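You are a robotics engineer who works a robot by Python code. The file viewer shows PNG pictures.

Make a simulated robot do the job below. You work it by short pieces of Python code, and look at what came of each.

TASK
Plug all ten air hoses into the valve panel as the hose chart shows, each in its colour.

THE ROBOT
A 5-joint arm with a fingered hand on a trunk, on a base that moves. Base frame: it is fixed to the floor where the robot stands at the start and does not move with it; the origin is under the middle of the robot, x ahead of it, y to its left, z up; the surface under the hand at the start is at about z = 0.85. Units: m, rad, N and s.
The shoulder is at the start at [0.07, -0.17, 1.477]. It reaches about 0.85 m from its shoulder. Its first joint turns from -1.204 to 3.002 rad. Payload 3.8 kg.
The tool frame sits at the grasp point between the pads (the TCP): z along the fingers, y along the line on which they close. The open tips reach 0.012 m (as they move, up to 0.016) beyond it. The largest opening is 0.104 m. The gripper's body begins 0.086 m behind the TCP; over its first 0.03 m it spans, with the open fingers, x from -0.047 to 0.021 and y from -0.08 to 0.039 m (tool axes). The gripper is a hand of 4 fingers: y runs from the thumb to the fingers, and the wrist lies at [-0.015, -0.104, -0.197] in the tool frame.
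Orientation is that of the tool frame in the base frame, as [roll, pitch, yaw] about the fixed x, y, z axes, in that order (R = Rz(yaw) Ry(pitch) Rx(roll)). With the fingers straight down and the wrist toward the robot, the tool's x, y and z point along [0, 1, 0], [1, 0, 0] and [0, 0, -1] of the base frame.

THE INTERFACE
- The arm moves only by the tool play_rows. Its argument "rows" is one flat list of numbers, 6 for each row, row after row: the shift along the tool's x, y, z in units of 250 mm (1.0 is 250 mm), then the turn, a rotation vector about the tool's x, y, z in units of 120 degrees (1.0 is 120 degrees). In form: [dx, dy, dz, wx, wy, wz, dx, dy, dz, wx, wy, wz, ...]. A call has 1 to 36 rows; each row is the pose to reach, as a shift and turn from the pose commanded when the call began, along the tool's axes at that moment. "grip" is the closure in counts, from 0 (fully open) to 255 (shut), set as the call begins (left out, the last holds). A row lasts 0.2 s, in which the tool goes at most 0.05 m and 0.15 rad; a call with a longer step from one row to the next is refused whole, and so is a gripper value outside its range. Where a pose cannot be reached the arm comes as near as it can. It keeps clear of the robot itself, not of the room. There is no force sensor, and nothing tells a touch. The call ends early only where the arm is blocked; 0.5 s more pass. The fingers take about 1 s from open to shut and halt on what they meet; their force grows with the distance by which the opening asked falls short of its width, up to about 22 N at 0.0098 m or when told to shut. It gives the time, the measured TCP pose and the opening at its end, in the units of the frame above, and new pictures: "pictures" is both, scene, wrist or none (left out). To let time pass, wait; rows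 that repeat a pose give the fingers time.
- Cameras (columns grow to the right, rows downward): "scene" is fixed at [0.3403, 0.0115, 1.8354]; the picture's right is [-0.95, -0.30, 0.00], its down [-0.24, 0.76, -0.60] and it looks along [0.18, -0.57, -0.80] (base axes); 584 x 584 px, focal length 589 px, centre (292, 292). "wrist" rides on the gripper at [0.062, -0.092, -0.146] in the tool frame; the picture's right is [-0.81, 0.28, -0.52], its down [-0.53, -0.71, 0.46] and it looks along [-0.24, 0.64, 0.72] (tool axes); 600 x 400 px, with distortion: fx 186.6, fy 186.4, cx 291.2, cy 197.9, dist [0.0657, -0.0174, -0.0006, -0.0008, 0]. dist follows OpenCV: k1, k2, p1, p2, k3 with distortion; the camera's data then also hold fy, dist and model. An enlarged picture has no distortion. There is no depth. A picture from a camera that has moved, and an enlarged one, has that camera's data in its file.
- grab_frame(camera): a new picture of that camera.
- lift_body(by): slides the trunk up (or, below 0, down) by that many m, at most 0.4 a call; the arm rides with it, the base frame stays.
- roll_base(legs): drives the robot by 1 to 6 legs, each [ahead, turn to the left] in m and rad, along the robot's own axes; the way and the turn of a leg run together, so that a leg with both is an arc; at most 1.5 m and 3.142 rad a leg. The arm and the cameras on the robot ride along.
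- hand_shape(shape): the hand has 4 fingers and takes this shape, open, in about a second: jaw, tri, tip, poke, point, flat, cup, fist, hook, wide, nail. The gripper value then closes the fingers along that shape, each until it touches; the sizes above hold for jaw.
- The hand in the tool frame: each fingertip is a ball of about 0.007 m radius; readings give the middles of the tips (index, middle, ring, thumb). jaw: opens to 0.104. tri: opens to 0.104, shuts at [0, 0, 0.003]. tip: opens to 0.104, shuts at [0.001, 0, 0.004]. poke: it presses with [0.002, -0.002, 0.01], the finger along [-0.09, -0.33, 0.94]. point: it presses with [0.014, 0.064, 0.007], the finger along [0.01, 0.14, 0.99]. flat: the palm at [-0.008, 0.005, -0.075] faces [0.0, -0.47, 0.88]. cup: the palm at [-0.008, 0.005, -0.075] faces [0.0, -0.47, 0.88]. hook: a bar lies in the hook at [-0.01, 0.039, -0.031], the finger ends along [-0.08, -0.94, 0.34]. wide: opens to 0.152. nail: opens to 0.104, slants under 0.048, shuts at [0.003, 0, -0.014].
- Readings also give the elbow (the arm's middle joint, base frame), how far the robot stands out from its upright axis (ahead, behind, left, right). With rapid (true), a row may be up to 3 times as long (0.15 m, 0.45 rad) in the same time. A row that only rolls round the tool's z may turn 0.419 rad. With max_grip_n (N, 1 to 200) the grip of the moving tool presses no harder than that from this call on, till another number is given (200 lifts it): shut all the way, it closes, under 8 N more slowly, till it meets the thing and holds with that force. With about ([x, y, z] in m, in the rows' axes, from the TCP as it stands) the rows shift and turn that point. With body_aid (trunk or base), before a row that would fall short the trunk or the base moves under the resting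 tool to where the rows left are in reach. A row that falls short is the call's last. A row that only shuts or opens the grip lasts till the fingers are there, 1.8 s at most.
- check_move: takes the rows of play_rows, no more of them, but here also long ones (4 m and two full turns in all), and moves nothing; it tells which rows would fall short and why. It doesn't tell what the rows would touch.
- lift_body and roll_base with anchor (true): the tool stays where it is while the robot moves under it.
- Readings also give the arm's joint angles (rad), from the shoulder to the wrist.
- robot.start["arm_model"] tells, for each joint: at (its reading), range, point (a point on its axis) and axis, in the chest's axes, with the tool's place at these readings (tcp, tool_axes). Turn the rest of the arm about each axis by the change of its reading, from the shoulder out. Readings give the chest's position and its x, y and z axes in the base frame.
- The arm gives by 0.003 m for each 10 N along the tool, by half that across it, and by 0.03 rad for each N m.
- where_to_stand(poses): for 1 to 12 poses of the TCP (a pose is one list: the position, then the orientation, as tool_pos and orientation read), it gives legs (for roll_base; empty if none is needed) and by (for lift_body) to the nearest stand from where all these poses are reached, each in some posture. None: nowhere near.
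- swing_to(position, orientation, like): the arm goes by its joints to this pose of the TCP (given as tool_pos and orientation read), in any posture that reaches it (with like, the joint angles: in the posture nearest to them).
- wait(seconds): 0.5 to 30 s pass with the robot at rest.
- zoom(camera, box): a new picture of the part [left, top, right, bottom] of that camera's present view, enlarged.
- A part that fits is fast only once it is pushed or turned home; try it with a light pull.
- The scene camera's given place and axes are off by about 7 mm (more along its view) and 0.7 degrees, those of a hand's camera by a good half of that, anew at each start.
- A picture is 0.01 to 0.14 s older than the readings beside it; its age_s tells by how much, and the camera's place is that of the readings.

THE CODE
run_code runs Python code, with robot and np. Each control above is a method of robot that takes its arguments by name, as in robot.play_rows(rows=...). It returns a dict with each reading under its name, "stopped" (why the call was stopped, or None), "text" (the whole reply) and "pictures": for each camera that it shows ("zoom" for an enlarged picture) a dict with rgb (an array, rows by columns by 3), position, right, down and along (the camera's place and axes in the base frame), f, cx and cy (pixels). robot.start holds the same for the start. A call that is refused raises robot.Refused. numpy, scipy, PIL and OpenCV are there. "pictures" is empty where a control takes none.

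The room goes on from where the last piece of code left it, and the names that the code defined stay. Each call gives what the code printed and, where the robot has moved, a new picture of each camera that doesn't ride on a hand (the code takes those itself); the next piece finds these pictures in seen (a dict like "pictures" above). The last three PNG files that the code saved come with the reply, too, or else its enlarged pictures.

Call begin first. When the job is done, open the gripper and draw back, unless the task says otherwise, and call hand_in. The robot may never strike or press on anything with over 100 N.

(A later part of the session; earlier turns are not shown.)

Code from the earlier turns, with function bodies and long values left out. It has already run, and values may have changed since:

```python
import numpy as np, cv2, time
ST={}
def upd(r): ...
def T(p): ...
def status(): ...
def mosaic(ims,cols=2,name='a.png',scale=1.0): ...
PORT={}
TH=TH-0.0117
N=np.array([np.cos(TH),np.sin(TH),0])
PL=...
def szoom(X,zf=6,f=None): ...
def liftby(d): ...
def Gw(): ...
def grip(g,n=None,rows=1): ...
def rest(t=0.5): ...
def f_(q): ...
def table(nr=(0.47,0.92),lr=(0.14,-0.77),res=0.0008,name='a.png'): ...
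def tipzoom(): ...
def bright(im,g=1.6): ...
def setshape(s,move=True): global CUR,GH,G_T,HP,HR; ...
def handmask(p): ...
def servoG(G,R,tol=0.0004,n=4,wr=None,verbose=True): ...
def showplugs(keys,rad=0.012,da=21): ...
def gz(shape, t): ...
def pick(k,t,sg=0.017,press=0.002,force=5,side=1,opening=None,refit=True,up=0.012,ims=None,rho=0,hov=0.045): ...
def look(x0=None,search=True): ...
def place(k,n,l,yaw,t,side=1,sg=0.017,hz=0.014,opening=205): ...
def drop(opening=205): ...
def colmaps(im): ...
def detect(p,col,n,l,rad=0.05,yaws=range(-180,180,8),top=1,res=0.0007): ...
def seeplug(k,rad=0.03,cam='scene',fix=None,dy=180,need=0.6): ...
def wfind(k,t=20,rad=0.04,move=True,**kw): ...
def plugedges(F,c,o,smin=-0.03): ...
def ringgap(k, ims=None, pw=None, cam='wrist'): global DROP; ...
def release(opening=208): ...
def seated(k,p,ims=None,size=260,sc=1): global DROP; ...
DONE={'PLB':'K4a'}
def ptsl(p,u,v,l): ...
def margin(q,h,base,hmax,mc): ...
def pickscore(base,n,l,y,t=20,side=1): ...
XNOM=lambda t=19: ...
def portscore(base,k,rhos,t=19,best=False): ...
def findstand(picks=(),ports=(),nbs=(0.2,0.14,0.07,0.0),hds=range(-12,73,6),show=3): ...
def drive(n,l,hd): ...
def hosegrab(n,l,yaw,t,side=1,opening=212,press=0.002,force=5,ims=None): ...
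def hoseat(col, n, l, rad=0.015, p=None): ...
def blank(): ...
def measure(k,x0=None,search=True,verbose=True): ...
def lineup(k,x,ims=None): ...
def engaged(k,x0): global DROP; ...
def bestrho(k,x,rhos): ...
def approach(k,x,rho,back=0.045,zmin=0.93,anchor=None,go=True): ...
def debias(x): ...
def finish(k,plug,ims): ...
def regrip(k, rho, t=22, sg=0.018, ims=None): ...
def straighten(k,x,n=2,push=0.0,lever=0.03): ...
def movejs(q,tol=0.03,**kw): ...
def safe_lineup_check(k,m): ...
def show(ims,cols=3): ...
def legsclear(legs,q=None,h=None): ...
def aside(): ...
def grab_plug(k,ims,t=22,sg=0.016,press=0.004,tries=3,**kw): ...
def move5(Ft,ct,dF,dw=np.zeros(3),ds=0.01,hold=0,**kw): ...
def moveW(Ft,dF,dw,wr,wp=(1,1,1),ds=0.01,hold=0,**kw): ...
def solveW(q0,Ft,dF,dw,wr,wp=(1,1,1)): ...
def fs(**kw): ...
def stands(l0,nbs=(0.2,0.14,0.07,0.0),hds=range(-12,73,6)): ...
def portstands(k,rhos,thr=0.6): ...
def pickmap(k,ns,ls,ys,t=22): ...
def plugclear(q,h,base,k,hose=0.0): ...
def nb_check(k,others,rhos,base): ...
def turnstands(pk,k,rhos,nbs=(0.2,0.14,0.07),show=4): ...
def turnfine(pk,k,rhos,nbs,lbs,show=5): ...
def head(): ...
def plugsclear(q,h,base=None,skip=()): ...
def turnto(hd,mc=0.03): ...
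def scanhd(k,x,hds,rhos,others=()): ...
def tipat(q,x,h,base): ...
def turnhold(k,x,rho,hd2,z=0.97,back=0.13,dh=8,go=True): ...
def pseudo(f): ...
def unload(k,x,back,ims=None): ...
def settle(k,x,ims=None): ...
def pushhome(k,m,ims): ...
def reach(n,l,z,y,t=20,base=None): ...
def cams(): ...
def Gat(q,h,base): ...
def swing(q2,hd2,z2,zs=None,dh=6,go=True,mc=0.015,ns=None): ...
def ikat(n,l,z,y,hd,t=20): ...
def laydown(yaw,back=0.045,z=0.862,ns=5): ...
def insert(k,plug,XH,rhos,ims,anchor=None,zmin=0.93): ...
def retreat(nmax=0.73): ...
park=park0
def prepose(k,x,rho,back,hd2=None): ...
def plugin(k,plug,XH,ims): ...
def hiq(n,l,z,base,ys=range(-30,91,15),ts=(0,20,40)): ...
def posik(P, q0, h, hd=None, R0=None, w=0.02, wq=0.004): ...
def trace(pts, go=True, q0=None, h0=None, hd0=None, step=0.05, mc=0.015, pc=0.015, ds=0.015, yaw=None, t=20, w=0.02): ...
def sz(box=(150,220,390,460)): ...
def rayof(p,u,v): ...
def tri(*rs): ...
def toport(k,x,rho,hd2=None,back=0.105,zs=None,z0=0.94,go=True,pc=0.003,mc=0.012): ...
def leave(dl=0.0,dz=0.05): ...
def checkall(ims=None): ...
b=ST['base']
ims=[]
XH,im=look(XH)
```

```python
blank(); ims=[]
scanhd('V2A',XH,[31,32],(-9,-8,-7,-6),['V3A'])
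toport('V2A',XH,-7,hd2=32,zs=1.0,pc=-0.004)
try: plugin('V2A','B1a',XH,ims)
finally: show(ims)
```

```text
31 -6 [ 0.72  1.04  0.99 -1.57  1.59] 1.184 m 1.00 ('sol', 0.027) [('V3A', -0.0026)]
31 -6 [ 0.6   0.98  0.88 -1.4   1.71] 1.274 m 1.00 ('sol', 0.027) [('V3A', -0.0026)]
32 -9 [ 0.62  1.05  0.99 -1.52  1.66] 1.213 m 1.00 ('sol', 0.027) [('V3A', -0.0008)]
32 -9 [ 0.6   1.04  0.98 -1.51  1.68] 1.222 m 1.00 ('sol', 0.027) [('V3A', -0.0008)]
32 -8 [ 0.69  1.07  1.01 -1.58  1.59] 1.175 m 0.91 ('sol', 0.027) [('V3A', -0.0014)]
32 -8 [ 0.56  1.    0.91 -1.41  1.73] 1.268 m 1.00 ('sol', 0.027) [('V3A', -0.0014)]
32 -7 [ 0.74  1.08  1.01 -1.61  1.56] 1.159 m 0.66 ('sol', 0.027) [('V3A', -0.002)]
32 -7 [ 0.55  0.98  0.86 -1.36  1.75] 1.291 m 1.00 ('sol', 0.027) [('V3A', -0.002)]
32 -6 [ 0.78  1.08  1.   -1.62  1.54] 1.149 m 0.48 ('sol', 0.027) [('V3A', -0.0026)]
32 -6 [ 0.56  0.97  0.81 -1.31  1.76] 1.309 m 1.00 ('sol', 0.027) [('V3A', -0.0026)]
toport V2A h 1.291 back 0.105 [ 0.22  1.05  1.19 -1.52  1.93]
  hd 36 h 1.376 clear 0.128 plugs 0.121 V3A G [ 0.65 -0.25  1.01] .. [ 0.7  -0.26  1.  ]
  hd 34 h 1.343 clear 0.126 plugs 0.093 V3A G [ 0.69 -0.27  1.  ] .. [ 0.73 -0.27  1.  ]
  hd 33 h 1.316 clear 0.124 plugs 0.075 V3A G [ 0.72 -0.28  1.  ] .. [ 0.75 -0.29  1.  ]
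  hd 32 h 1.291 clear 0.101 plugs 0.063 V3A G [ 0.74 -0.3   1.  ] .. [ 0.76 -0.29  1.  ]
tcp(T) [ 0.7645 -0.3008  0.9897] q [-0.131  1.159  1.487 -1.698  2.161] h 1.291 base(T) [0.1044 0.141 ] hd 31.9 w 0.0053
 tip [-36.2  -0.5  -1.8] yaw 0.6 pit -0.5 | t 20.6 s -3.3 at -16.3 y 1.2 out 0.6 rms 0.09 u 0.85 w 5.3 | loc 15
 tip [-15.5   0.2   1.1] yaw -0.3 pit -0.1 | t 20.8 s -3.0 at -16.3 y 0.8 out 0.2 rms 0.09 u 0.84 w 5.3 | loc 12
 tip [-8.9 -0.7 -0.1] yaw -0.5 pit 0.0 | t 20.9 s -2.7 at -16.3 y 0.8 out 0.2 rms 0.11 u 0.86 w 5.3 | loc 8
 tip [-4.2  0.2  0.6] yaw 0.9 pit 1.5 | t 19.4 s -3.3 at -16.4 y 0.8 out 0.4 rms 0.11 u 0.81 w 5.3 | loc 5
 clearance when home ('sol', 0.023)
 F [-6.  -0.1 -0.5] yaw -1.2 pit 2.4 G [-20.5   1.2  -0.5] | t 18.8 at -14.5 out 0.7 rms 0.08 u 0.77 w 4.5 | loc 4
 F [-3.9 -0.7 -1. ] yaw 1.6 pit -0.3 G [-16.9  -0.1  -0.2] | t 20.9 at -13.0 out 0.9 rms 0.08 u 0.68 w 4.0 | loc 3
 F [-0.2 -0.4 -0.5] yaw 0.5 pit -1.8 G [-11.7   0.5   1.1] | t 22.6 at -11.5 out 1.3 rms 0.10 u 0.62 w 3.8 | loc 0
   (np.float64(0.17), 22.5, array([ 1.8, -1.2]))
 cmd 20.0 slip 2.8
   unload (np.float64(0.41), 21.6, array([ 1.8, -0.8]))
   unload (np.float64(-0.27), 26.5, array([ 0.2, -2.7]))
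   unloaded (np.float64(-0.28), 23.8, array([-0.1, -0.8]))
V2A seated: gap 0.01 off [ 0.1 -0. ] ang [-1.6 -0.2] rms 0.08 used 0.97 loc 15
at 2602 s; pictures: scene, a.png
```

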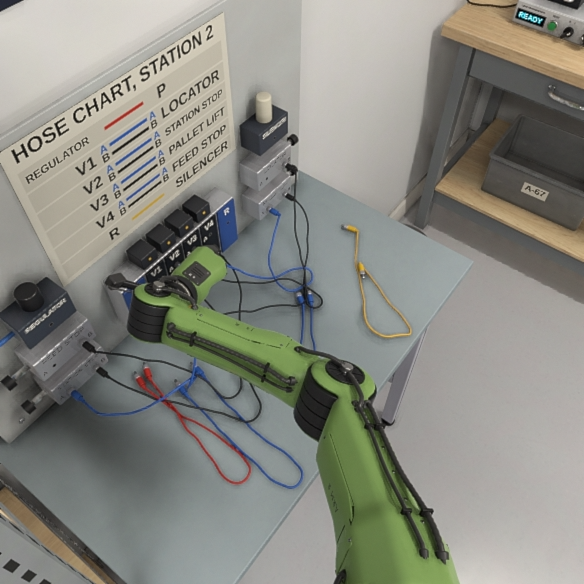

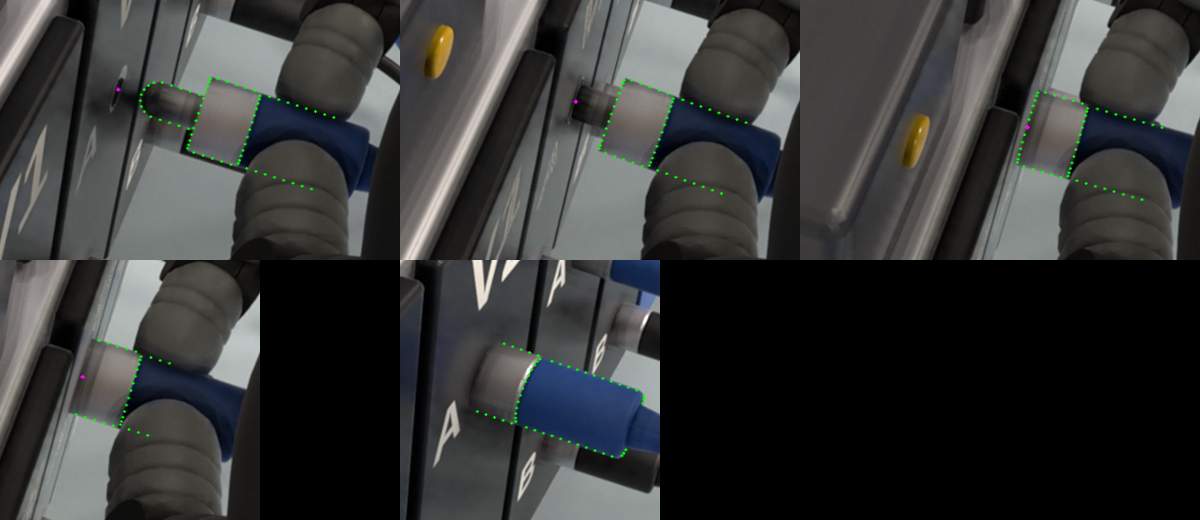

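```python
blank()
leave(); turnto(-5); table()
```

```text
to [ 0.73 -0.29  1.06  1.34 31.95] q [-0.21  1.2   1.61 -1.89  2.16] err 0.000 clear 0.049 isl plugs 0.023 V2A yaw 6 tilt 38
tcp(T) [ 0.2592 -0.4568  1.0069] q [-0.993  1.292  1.901 -1.251  2.192] h 1.472 base(T) [0.1037 0.1399] hd -5.2 w 0.0206
at 2617 s; pictures: scene, a.png
```

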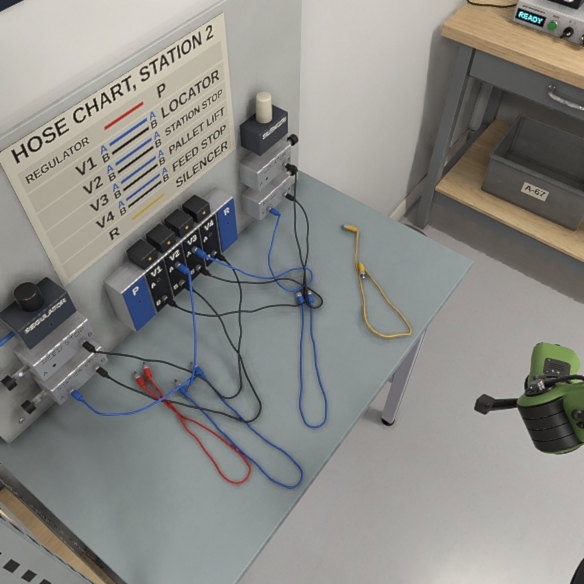

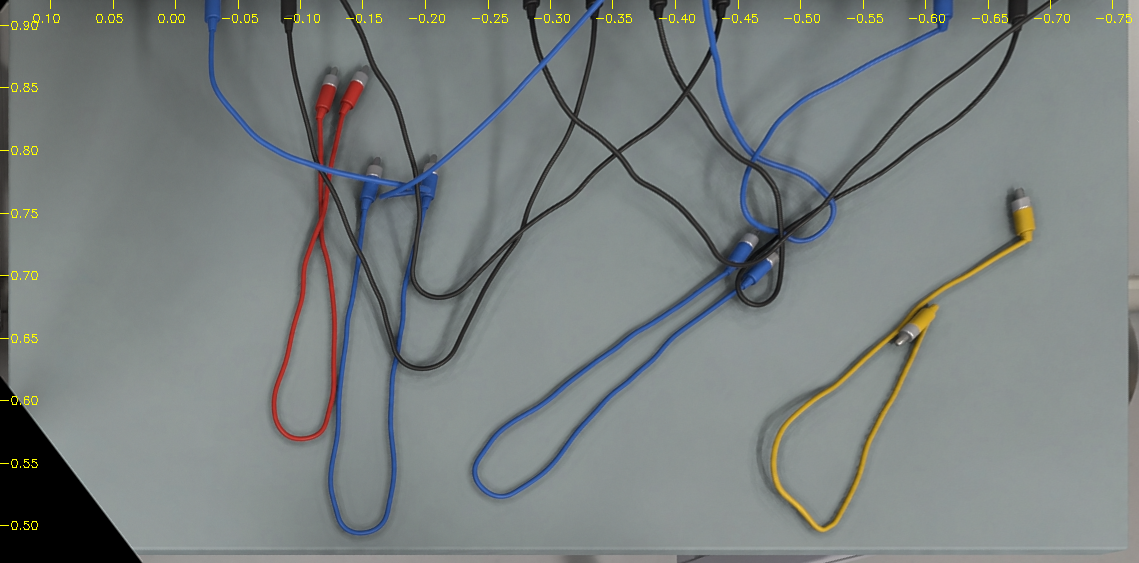

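```python
blank(); ims=[]
hb=hoseat('B',0.588,-0.268); print(hb)
drive(0.0,-0.3,45); turnto(60)
y=min(hb[2]+180,128); print(y,pickscore(ST['base'],hb[0],hb[1],y,28))
hosegrab(hb[0],hb[1],y,28,opening=214,ims=ims); grip(255,12); h0=ST['cp'][2]
trace([(0.565,-0.24,0.89,h0+0.025,None)],mc=0.002,ds=0.012)
ims.append(bright(tipzoom()['rgb'][:300,50:450],1.3)); show(ims)
```

```text
(np.float64(0.5831457861167858), np.float64(-0.2710520181545362), -57.840953858340356)
legs [[0.0, 0.789], [-0.41, 0.0], [0.0, -1.396], [0.275, 0.0], [0.0, 1.484]] 0.10665775241088124
tcp(T) [ 0.5585 -0.5621  1.0059] q [-0.99   1.29   1.899 -1.251  2.189] h 1.473 base(T) [-0.0032 -0.3115] hd 46.0 w 0.0206
tcp(T) [ 0.6046 -0.4204  1.0063] q [-0.993  1.292  1.899 -1.251  2.19 ] h 1.474 base(T) [-0.0028 -0.3116] hd 59.8 w 0.0206
122.15904614165964 1.0
hose width 0.0
  to [ 0.56 -0.24  0.89  1.36 59.78] q [-0.77  1.17  1.62  0.01  1.84] err 0.000 clear 0.030 table plugs 0.173 V2B yaw 123 tilt 29
at 2647 s; pictures: scene, a.png
```

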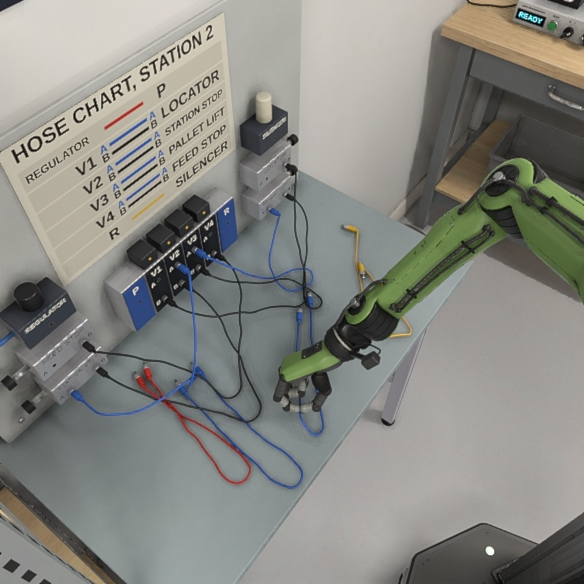

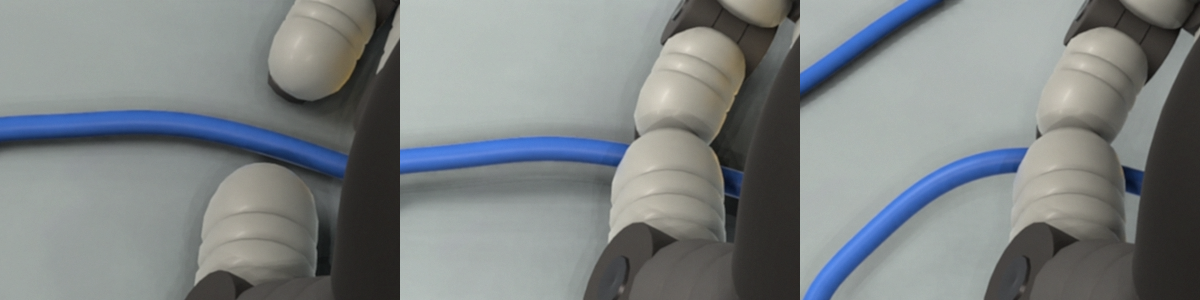

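```python
blank(); ims=[]
BX=(220,240,420,440)
trace([(0.54,-0.21,0.99,1.45,None)],ds=0.012); ims.append(sz(BX))
trace([(0.545,-0.22,1.12,1.48,54)],ds=0.014); ims.append(sz(BX)); mosaic(ims)
```

```text
to [ 0.54 -0.21  0.99  1.45 59.78] q [-0.74  1.14  1.74 -0.12  1.81] err 0.000 clear 0.057 table plugs 0.193 V1B yaw 123 tilt 30
  to [ 0.55 -0.22  1.12  1.48 54.  ] q [-0.83  1.61  1.64  0.43  2.27] err 0.001 clear 0.143 table plugs 0.221 V2A yaw 127 tilt 45
at 2670 s; pictures: scene, a.png
```

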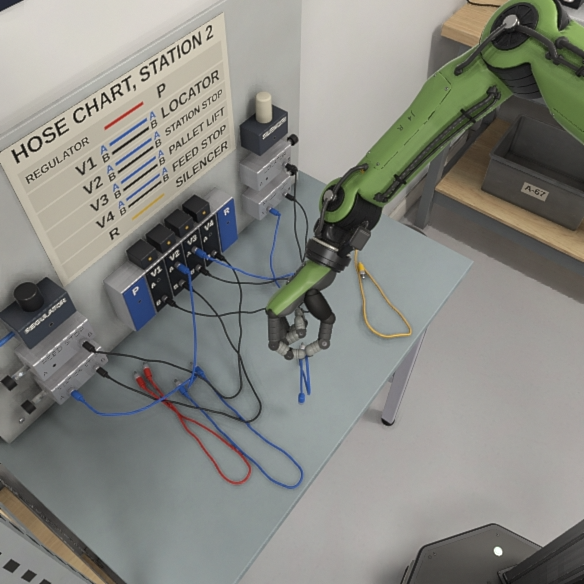

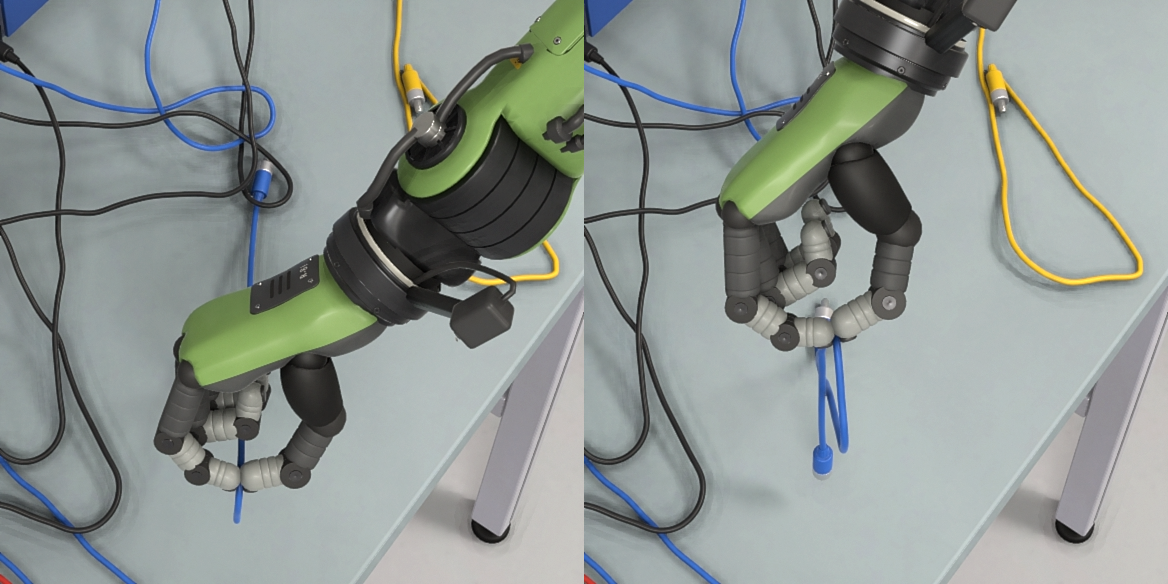

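```python
blank(); ims=[]
trace([(0.58,-0.24,1.26,1.48,45)],ds=0.014); trace([(0.66,-0.31,1.26,1.48,40)],ds=0.012); upd(robot.wait(seconds=1.0))
ps=robot.grab_frame(camera='scene')['pictures']['scene']; pw=robot.grab_frame(camera='wrist')['pictures']['wrist']
mosaic([ps['rgb'],pw['rgb']]); print(T(Gw()))
```

```text
to [ 0.58 -0.24  1.26  1.48 45.  ] q [-0.62  1.83  1.57  0.74  2.56] err 0.000 clear 0.246 panel plugs 0.237 V2A yaw 124 tilt 54
  to [ 0.66 -0.31  1.26  1.48 40.  ] q [-0.66  1.92  1.45  0.6   2.63] err 0.000 clear 0.198 panel plugs 0.278 V3A yaw 112 tilt 43
[ 0.6612 -0.3135  1.2581]
at 2695 s; pictures: scene, a.png
```

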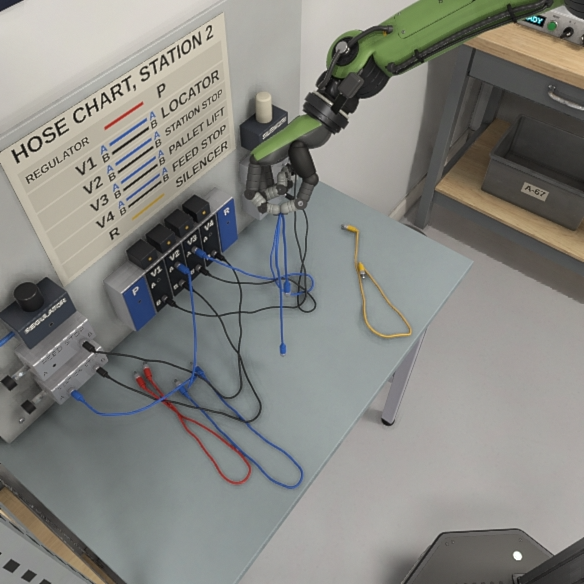

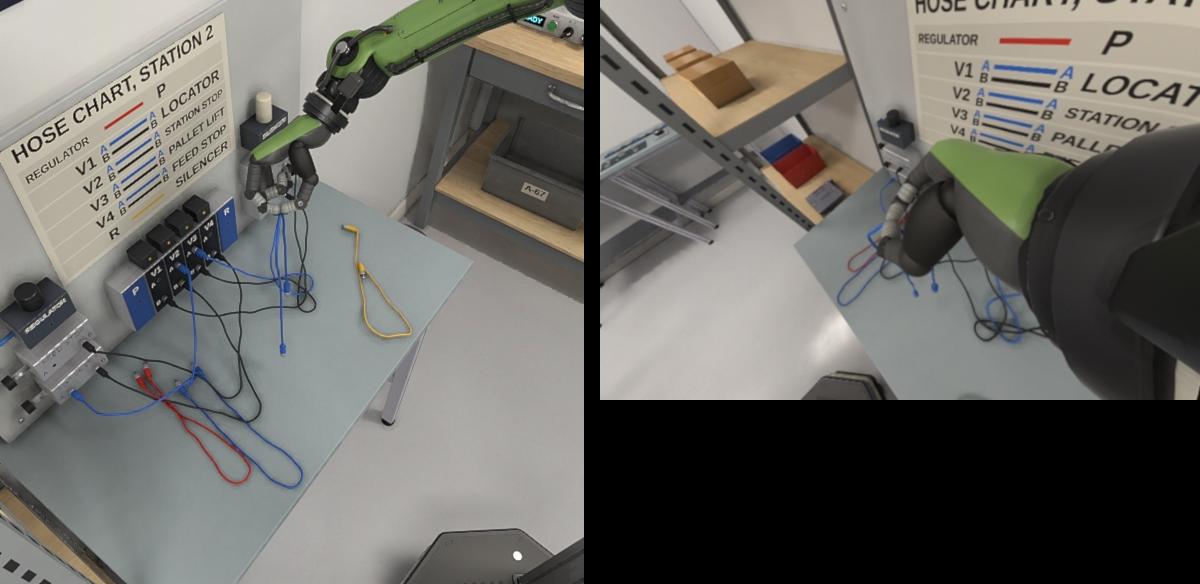

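```python
blank(); ims=[]
print(T(Gw()),tri(rayof(ps,283,348),rayof(pw,316,293)),tri(rayof(ps,286.5,287),rayof(pw,334,287)))
BX=(240,220,450,430)
trace([(0.65,-0.325,1.21,1.48,40),(0.595,-0.465,1.065,1.47,38)],ds=0.01,step=0.03); ims.append(sz(BX))
trace([(0.54,-0.61,0.91,1.36,32)],ds=0.01,step=0.03); ims.append(sz(BX)); mosaic(ims)
```

```text
[ 0.6612 -0.3135  1.2581] (array([ 0.66 , -0.298,  0.932]), np.float64(0.004)) (array([ 0.68 , -0.337,  1.053]), np.float64(0.006))
  to [ 0.65 -0.32  1.21  1.48 40.  ] q [-0.73  1.86  1.51  0.46  2.56] err 0.000 clear 0.197 panel plugs 0.242 V3A yaw 109 tilt 40
  to [ 0.6  -0.46  1.06  1.47 38.  ] q [-0.87  1.53  1.45  0.36  2.2 ] err 0.000 clear 0.208 table plugs 0.207 V3A yaw 103 tilt 34
  to [ 0.54 -0.61  0.91  1.36 32.  ] q [-0.9   1.36  1.28  0.47  2.03] err 0.000 clear 0.053 table plugs 0.194 LOB yaw 96 tilt 31
at 2735 s; pictures: scene, a.png
```

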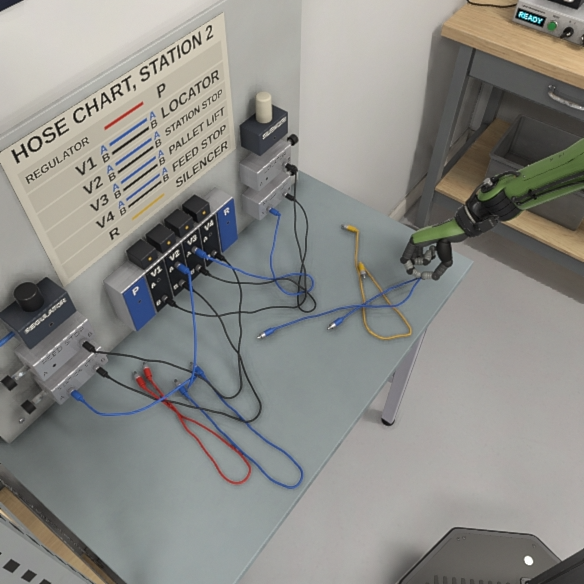

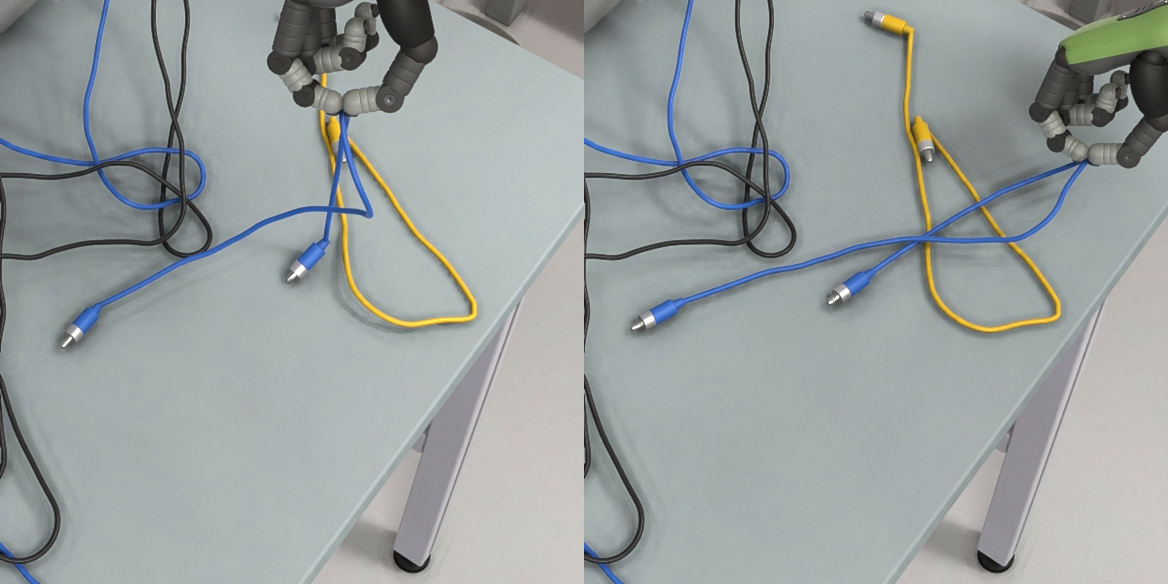

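```python
blank(); ims=[]
trace([(0.56,-0.55,1.03,1.45,36),(0.60,-0.50,1.125,1.48,38)],ds=0.012,step=0.035); ims.append(sz(BX))
trace([(0.675,-0.505,1.125,1.48,38)],ds=0.01,step=0.03); upd(robot.wait(seconds=1.0)); ims.append(sz(BX)); ims.append(cams()[1]); mosaic(ims)
```

```text
to [ 0.56 -0.55  1.03  1.45 36.  ] q [-0.92  1.45  1.26  0.63  2.12] err 0.000 clear 0.075 table plugs 0.202 LOB yaw 102 tilt 37
  to [ 0.6  -0.5   1.12  1.48 38.  ] q [-0.88  1.59  1.19  0.84  2.27] err 0.000 clear 0.178 table plugs 0.198 LOB yaw 107 tilt 44
  to [ 0.68 -0.5   1.12  1.48 38.  ] q [-0.86  1.67  1.23  0.47  2.34] err 0.000 clear 0.147 sil plugs 0.172 LOB yaw 100 tilt 29
at 2764 s; pictures: scene, a.png
```

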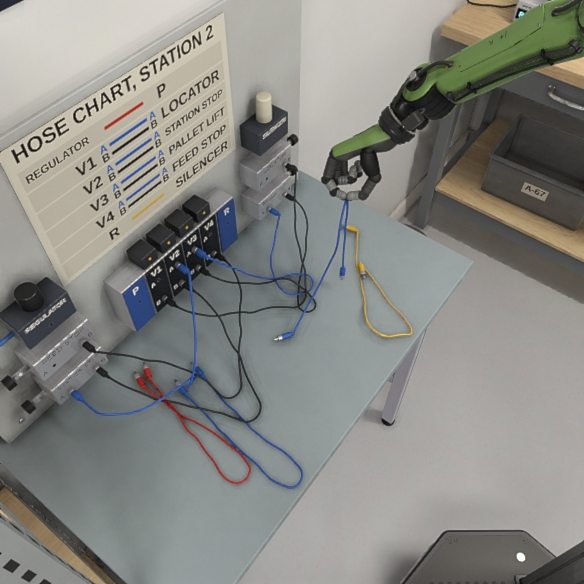

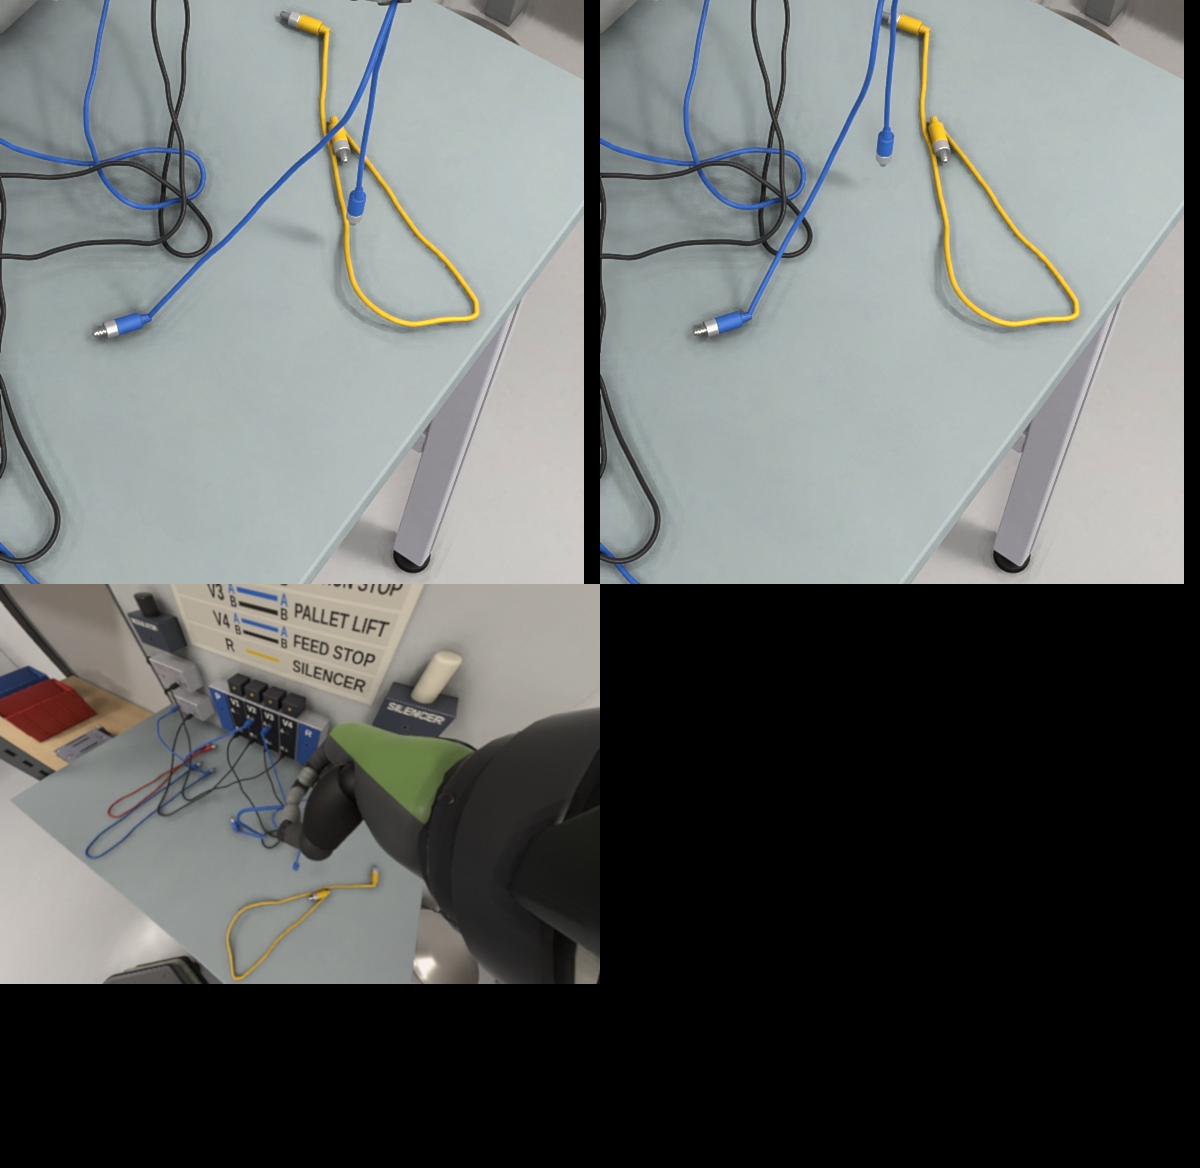

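```python
blank(); ims=[]
trace([(0.672,-0.50,1.09,1.46,38),(0.615,-0.54,1.03,1.43,36)],ds=0.01,step=0.025); ims.append(sz(BX))
trace([(0.535,-0.645,0.91,1.36,32)],ds=0.01,step=0.03); ims.append(sz(BX)); mosaic(ims)
```

```text
to [ 0.67 -0.5   1.09  1.46 38.  ] q [-0.88  1.66  1.3   0.34  2.33] err 0.000 clear 0.147 sil plugs 0.155 LOB yaw 98 tilt 26
  to [ 0.62 -0.54  1.03  1.43 36.  ] q [-0.9   1.55  1.28  0.47  2.23] err 0.000 clear 0.149 sil plugs 0.149 LOB yaw 98 tilt 31
  to [ 0.54 -0.64  0.91  1.36 32.  ] q [-0.94  1.37  1.18  0.55  2.05] err 0.000 clear 0.052 table plugs 0.156 LOB yaw 94 tilt 30
at 2795 s; pictures: scene, a.png
```

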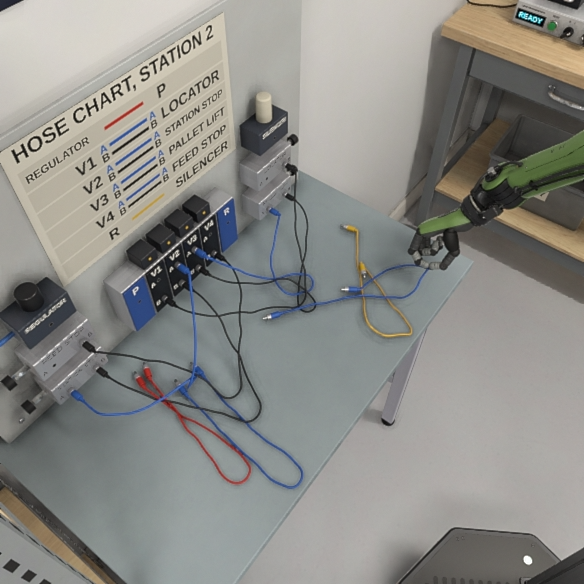

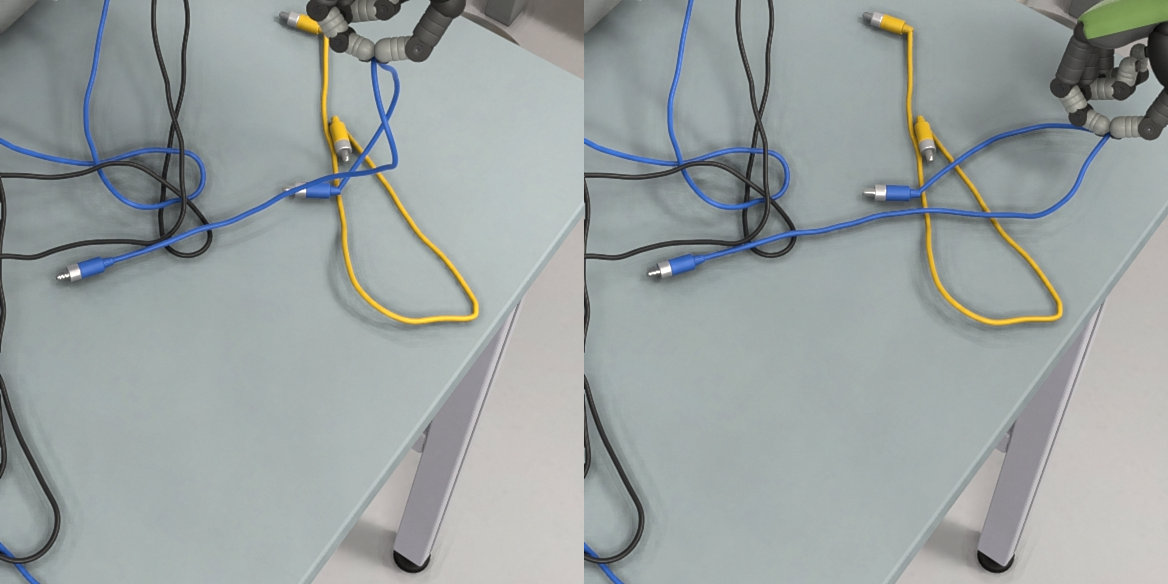

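```python
blank(); ims=[]
trace([(0.53,-0.655,0.867,1.322,32)],ds=0.01,mc=0.003)
grip(205,200); rest(); liftby(0.06); rest(); park(); turnto(8)
PL['B4a']=(0.67,-0.535,50); PL['B4b']=(0.73,-0.385,65)
for k in ('B4a','B4b'):
    try: seeplug(k,0.05)
    except Exception as e: print(k,repr(e))
table()
```

```text
to [ 0.53 -0.66  0.87  1.32 32.  ] q [-0.94  1.35  1.17  0.55  2.03] err 0.000 clear 0.009 table plugs 0.227 PLB yaw 93 tilt 30
tcp(T) [ 0.2931 -0.8521  1.0049] q [-0.997  1.299  1.897 -1.246  2.201] h 1.471 base(T) [-0.0024 -0.3109] hd 8.6 w 0.0208
B4a scene (0.6483,-0.5282,10.0) det 2.08 rms 0.12 used 0.89
B4b scene (0.7301,-0.3917,57.3) det 2.09 rms 0.15 used 0.84
at 2810 s; pictures: scene, a.png
```

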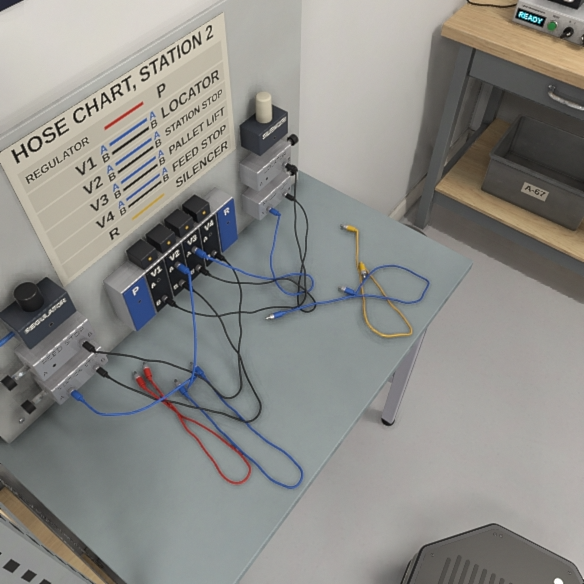

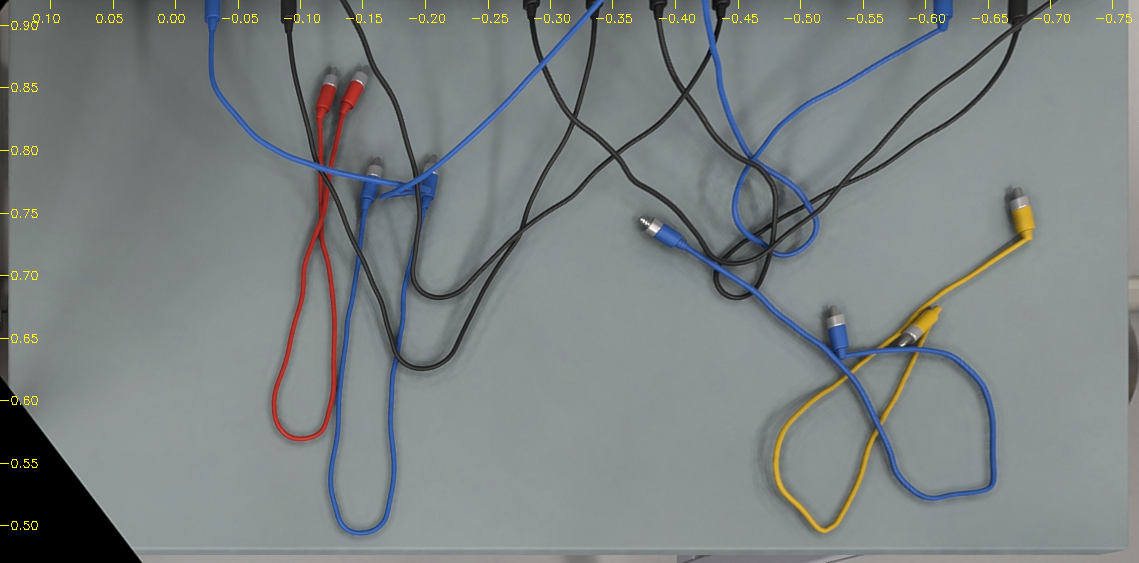

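```python
blank(); ims=[]
hb=hoseat('B',0.664,-0.487); print(hb)
r=findstand(picks=[(*PL['B4a'][:3],22),(*hb,22),(0.60,-0.47,50,22)],ports=[('LOA',(-10,-5,0))],show=6)
drive(*r[1][1:]); print(pickscore(ST['base'],*hb,22))
hosegrab(hb[0]-0.002,hb[1]+0.003,hb[2],22,opening=216,ims=ims); liftby(0.008)
trace([(0.595,-0.475,0.868,None,None)],mc=0.003,step=0.025,ds=0.012)
ims.append(bright(tipzoom()['rgb'][:300,50:450],1.3))
grip(208,200); rest(); liftby(0.04); rest(); park(); hd_=head(); turnto(5); show(ims); table((0.47,0.85),(-0.2,-0.77),0.0005,name='b.png')
```

```text
(np.float64(0.6647016088812375), np.float64(-0.4875266503330537), 53.10692105104356)
current -1.00 of 15 [(0.8, 0.07, -0.39, 48), (0.78, 0.07, -0.43, 54), (0.56, 0.07, -0.47, 60), (0.48, 0.07, -0.55, 66), (0.51, 0.07, -0.51, 60), (0.42, 0.07, -0.47, 54)]
legs [[0.0, 0.2], [-0.231, 0.0], [0.0, -0.349], [0.29, 0.0], [0.0, 0.838]] 0.09953272218785977
tcp(T) [ 0.6432 -0.5982  1.0055] q [-0.997  1.299  1.899 -1.248  2.201] h 1.471 base(T) [ 0.0641 -0.3879] hd 50.2 w 0.0208
1.0
hose width 0.0001
  to [ 0.6  -0.48  0.87  1.36 50.16] q [-0.74  0.95  1.98 -1.13  2.35] err 0.000 clear 0.012 table plugs 0.132 PLA yaw 51 tilt 20
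tcp(T) [ 0.3199 -0.9483  1.0028] q [-0.99   1.292  1.899 -1.25   2.18 ] h 1.469 base(T) [ 0.0642 -0.3875] hd 4.6 w 0.019
at 2845 s; pictures: scene, a.png, b.png
```

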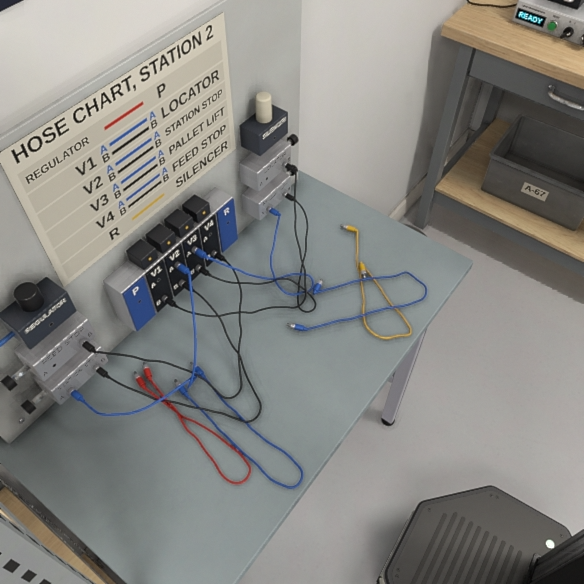

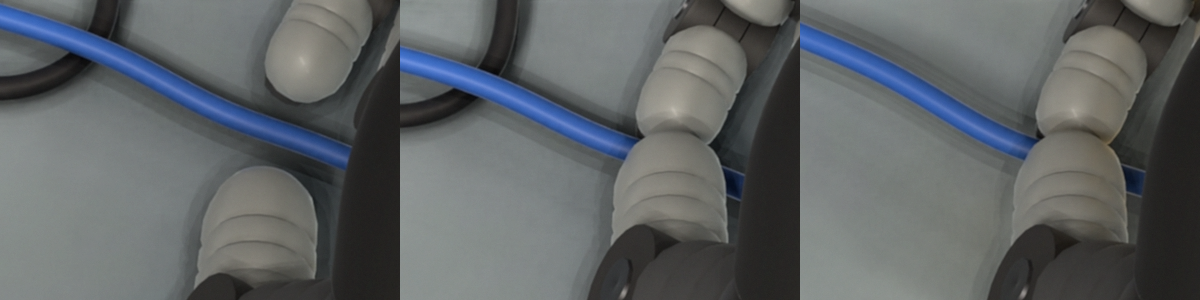

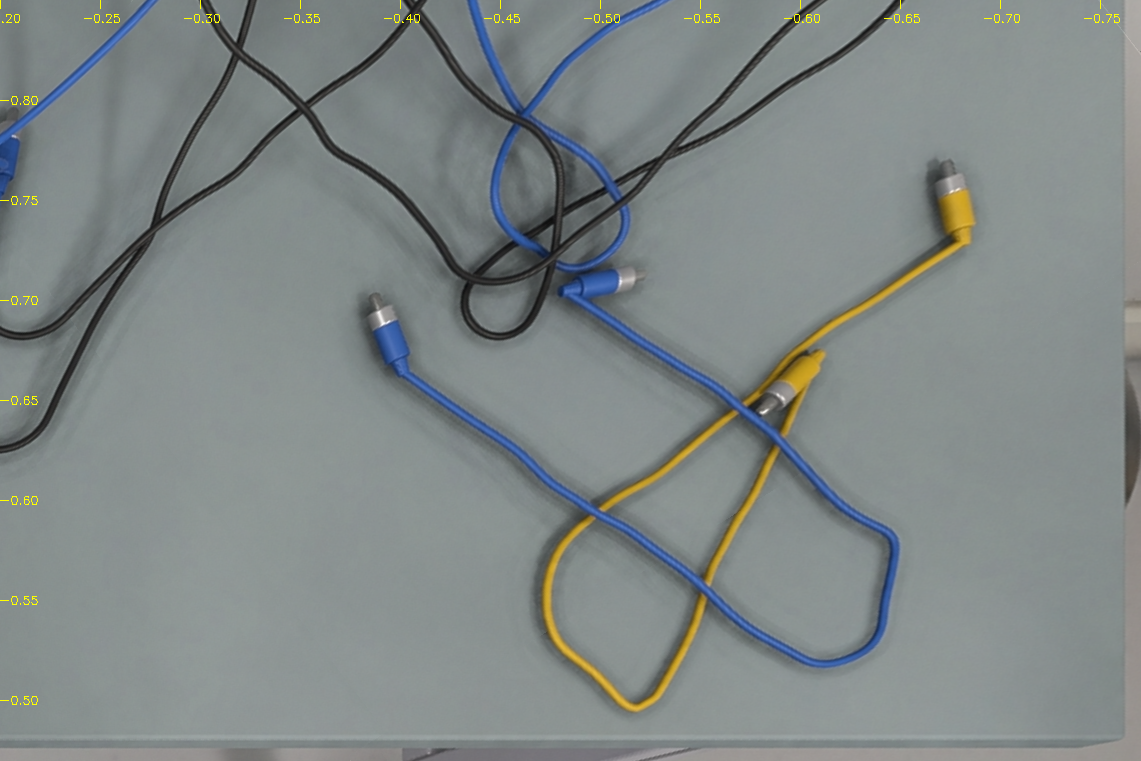

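```python
blank(); ims=[]
hb=hoseat('B',0.555,-0.643); print(hb)
b=ST['base']; sc=[(round(float(min(pickscore((b[0],b[1],TH+np.radians(hd)),hb[0],hb[1],y,22),pickscore((b[0],b[1],TH+np.radians(hd)),0.548,-0.71,y,22))),2),hd,y) for hd in range(0,50,4) for y in (-5,5,15)]
sc.sort(reverse=True); print(sc[:8]); _,hd,y=sc[0]
turnto(hd)
hosegrab(hb[0],hb[1],y,22,opening=214,ims=ims)
trace([(0.55,-0.715,0.864,None,None)],mc=0.002,step=0.025,ds=0.012)
ims.append(bright(tipzoom()['rgb'][:300,50:450],1.3))
grip(208,200); rest(); liftby(0.04); rest(); park(); turnto(2); show(ims); table((0.47,0.85),(-0.2,-0.77),0.0005,name='b.png')
```

```text
(np.float64(0.5548379110765708), np.float64(-0.64378078753371), -11.727833228684505)
[(1.0, 32, 15), (1.0, 28, 15), (0.86, 36, 15), (0.81, 32, 5), (0.8, 36, 5), (0.72, 24, 15), (0.52, 40, 5), (0.46, 40, 15)]
tcp(T) [ 0.5512 -0.7648  1.0036] q [-0.984  1.286  1.897 -1.251  2.173] h 1.469 base(T) [ 0.0634 -0.3882] hd 32.5 w 0.019
hose width 0.0
  to [ 0.55 -0.72  0.86  1.32 32.45] q [-0.84  1.1   1.98 -1.37  2.78] err 0.000 clear 0.005 table plugs 0.271 PLB yaw 17 tilt 24
tcp(T) [ 0.2963 -0.9584  1.005 ] q [-0.997  1.299  1.902 -1.251  2.196] h 1.470 base(T) [ 0.0638 -0.3889] hd 2.3 w 0.0194
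at 2872 s; pictures: scene, a.png, b.png
```

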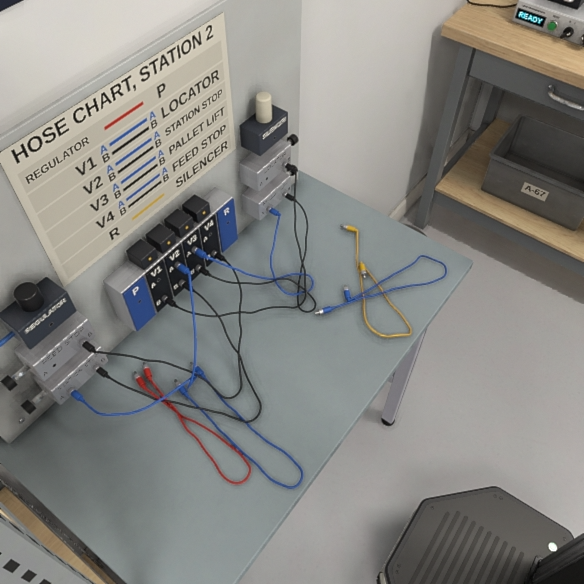

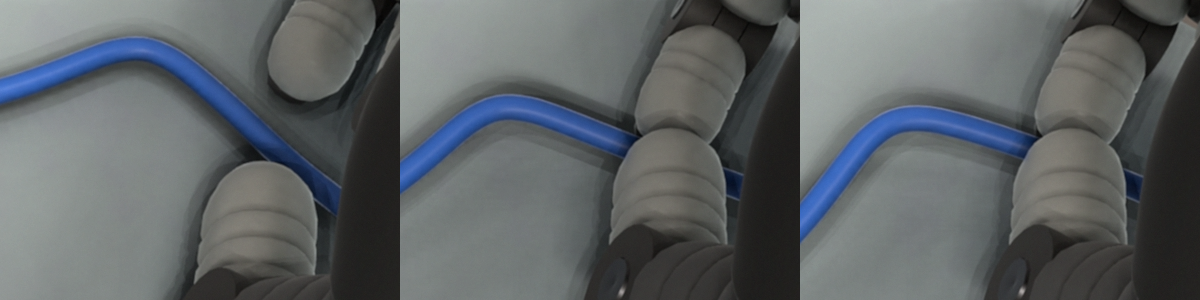

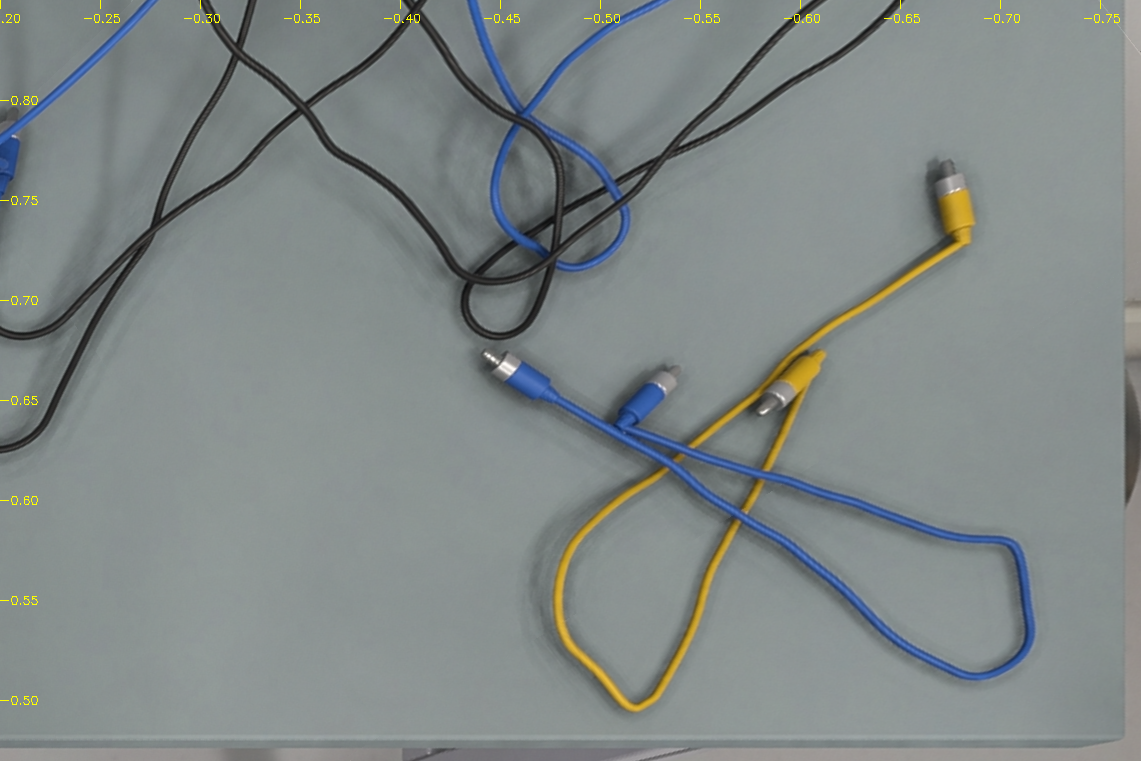

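```python
blank()
PL['B4a']=(0.652,-0.522,-43); PL['B4b']=(0.662,-0.458,57)
for k in ('B4a','B4b'): seeplug(k,0.015)
r=findstand(picks=[(*PL['B4a'][:3],22)],show=8)
o=turnfine((*PL['B4a'][:3],22),'LOA',(-10,-5,0),(0.2,0.14,0.07),np.arange(-0.45,0.1,0.06),8)
```

```text
B4a scene (0.6465,-0.5181,-45.1) det 2.08 rms 0.11 used 0.89
B4b scene (0.6588,-0.4614,56.9) det 2.09 rms 0.16 used 0.84
current -1.00 of 67 [(1.0, 0.2, 0.09, 6), (0.98, 0.2, 0.13, 6), (0.87, 0.07, -0.07, 24), (0.95, 0.14, 0.05, 12), (0.95, 0.14, 0.09, 12), (0.84, 0.14, -0.03, 18), (0.82, 0.07, 0.05, 18), (0.81, 0.2, 0.01, 12)]
(np.float64(0.6465239871931396), np.float64(-0.5181081182222074), np.float64(-45.11354143302938), 22) LOA [(0.9, 0.2, 0.03, 9, 12), (0.9, 0.14, -0.03, 18, 24), (0.82, 0.14, -0.09, 21, 21), (0.8, 0.2, 0.09, 9, 18), (0.75, 0.07, -0.15, 30, 36), (0.7, 0.07, -0.21, 33, 36), (0.69, 0.2, -0.03, 12, 12), (0.68, 0.2, -0.09, 18, 18)]
at 2872 s; pictures: a.png
```

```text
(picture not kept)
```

```python
blank(); ims=[]
drive(0.14,-0.03,18)
b=ST['base']; print([(round(hd),round(float(pickscore((b[0],b[1],TH+np.radians(hd)),*PL['B4a'][:3],22)),2)) for hd in (head()-3,head(),head()+3)])
try: XH=grab_plug('B4a',ims,opening=208,off=0.001)
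finally: show(ims)
scanhd('LOA',XH,range(18,34,3),(-10,-7,-5,-2,0),['LOB'])
```

```text
legs [[0.0, -0.389], [-0.261, 0.0], [0.0, 1.047], [0.42, 0.0], [0.0, -0.384]] 0.06934503314309556
tcp(T) [ 0.5081 -0.5189  1.0057] q [-0.997  1.299  1.901 -1.25   2.196] h 1.471 base(T) [ 0.1362 -0.0285] hd 17.2 w 0.0194
[(14, 0.49), (17, 1.0), (20, 0.64)]
pick B4a [ 0.18  0.69  1.04 -1.58  2.53] 1.361 ('table', 0.007) ('table', 0.052)
  refit [ 0.3 -0. ] 1.5 rms 0.18 used 0.80
  err [ -0.7  -0.1 -19.4] [-0.2 -0.   1. ] loc 0
  down [-1.3 -0.  -5.1] [[0.0032, 0.0177, -0.0143], [0.0026, -0.0178, -0.0149]]
  width 0.0083 0.0076
  F [18.  -0.1 -4.8] pitch 22.8 side 4.1 grip at -16.3 off y 0.7 out -0.1 rms 0.09 used 0.72 sd [0.2 0.5 0.7 0.9 0.6]
  F [18.4 -1.2 -6.2] pitch 17.1 side -0.0 grip at -16.1 off y 0.8 out 0.1 rms 0.11 used 0.72 sd [0.2 0.4 0.7 0.9 0.6]
24 0 [ 0.95  1.    0.64 -1.34  1.33] 1.226 m 0.73 ('sil', 0.018) [('LOB', 0.0038)]
24 0 [ 0.89  0.96  0.53 -1.19  1.39] 1.287 m 0.44 ('sil', 0.018) [('LOB', 0.0038)]
27 -7 [ 0.84  1.09  0.81 -1.43  1.35] 1.184 m 1.00 ('sil', 0.019) [('LOB', 0.0065)]
27 -7 [ 0.69  1.    0.64 -1.18  1.51] 1.301 m 0.72 ('sil', 0.019) [('LOB', 0.0064)]
27 -5 [ 0.9   1.09  0.78 -1.44  1.32] 1.173 m 0.89 ('sil', 0.018) [('LOB', 0.0056)]
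27 -5 [ 0.73  0.99  0.54 -1.12  1.5 ] 1.32 m 0.48 ('sil', 0.018) [('LOB', 0.0056)]
27 -2 [ 0.98  1.09  0.73 -1.45  1.28] 1.166 m 0.76 ('sil', 0.018) [('LOB', 0.0044)]
27 0 [ 1.03  1.09  0.68 -1.44  1.25] 1.164 m 0.73 ('sil', 0.018) [('LOB', 0.0038)]
30 -10 [ 0.85  1.18  0.86 -1.49  1.31] 1.132 m 0.20 ('sil', 0.019) [('LOB', 0.0079)]
30 -10 [ 0.59  1.03  0.58 -1.1   1.6 ] 1.331 m 0.58 ('sil', 0.019) [('LOB', 0.0079)]
30 -7 [ 0.67  1.01  0.45 -1.02  1.56] 1.348 m 0.26 ('sil', 0.019) [('LOB', 0.0064)]
30 0 [ 1.08  1.16  0.68 -1.48  1.21] 1.132 m 0.20 ('sil', 0.018) [('LOB', 0.0038)]
at 2898 s; pictures: scene, a.png
```

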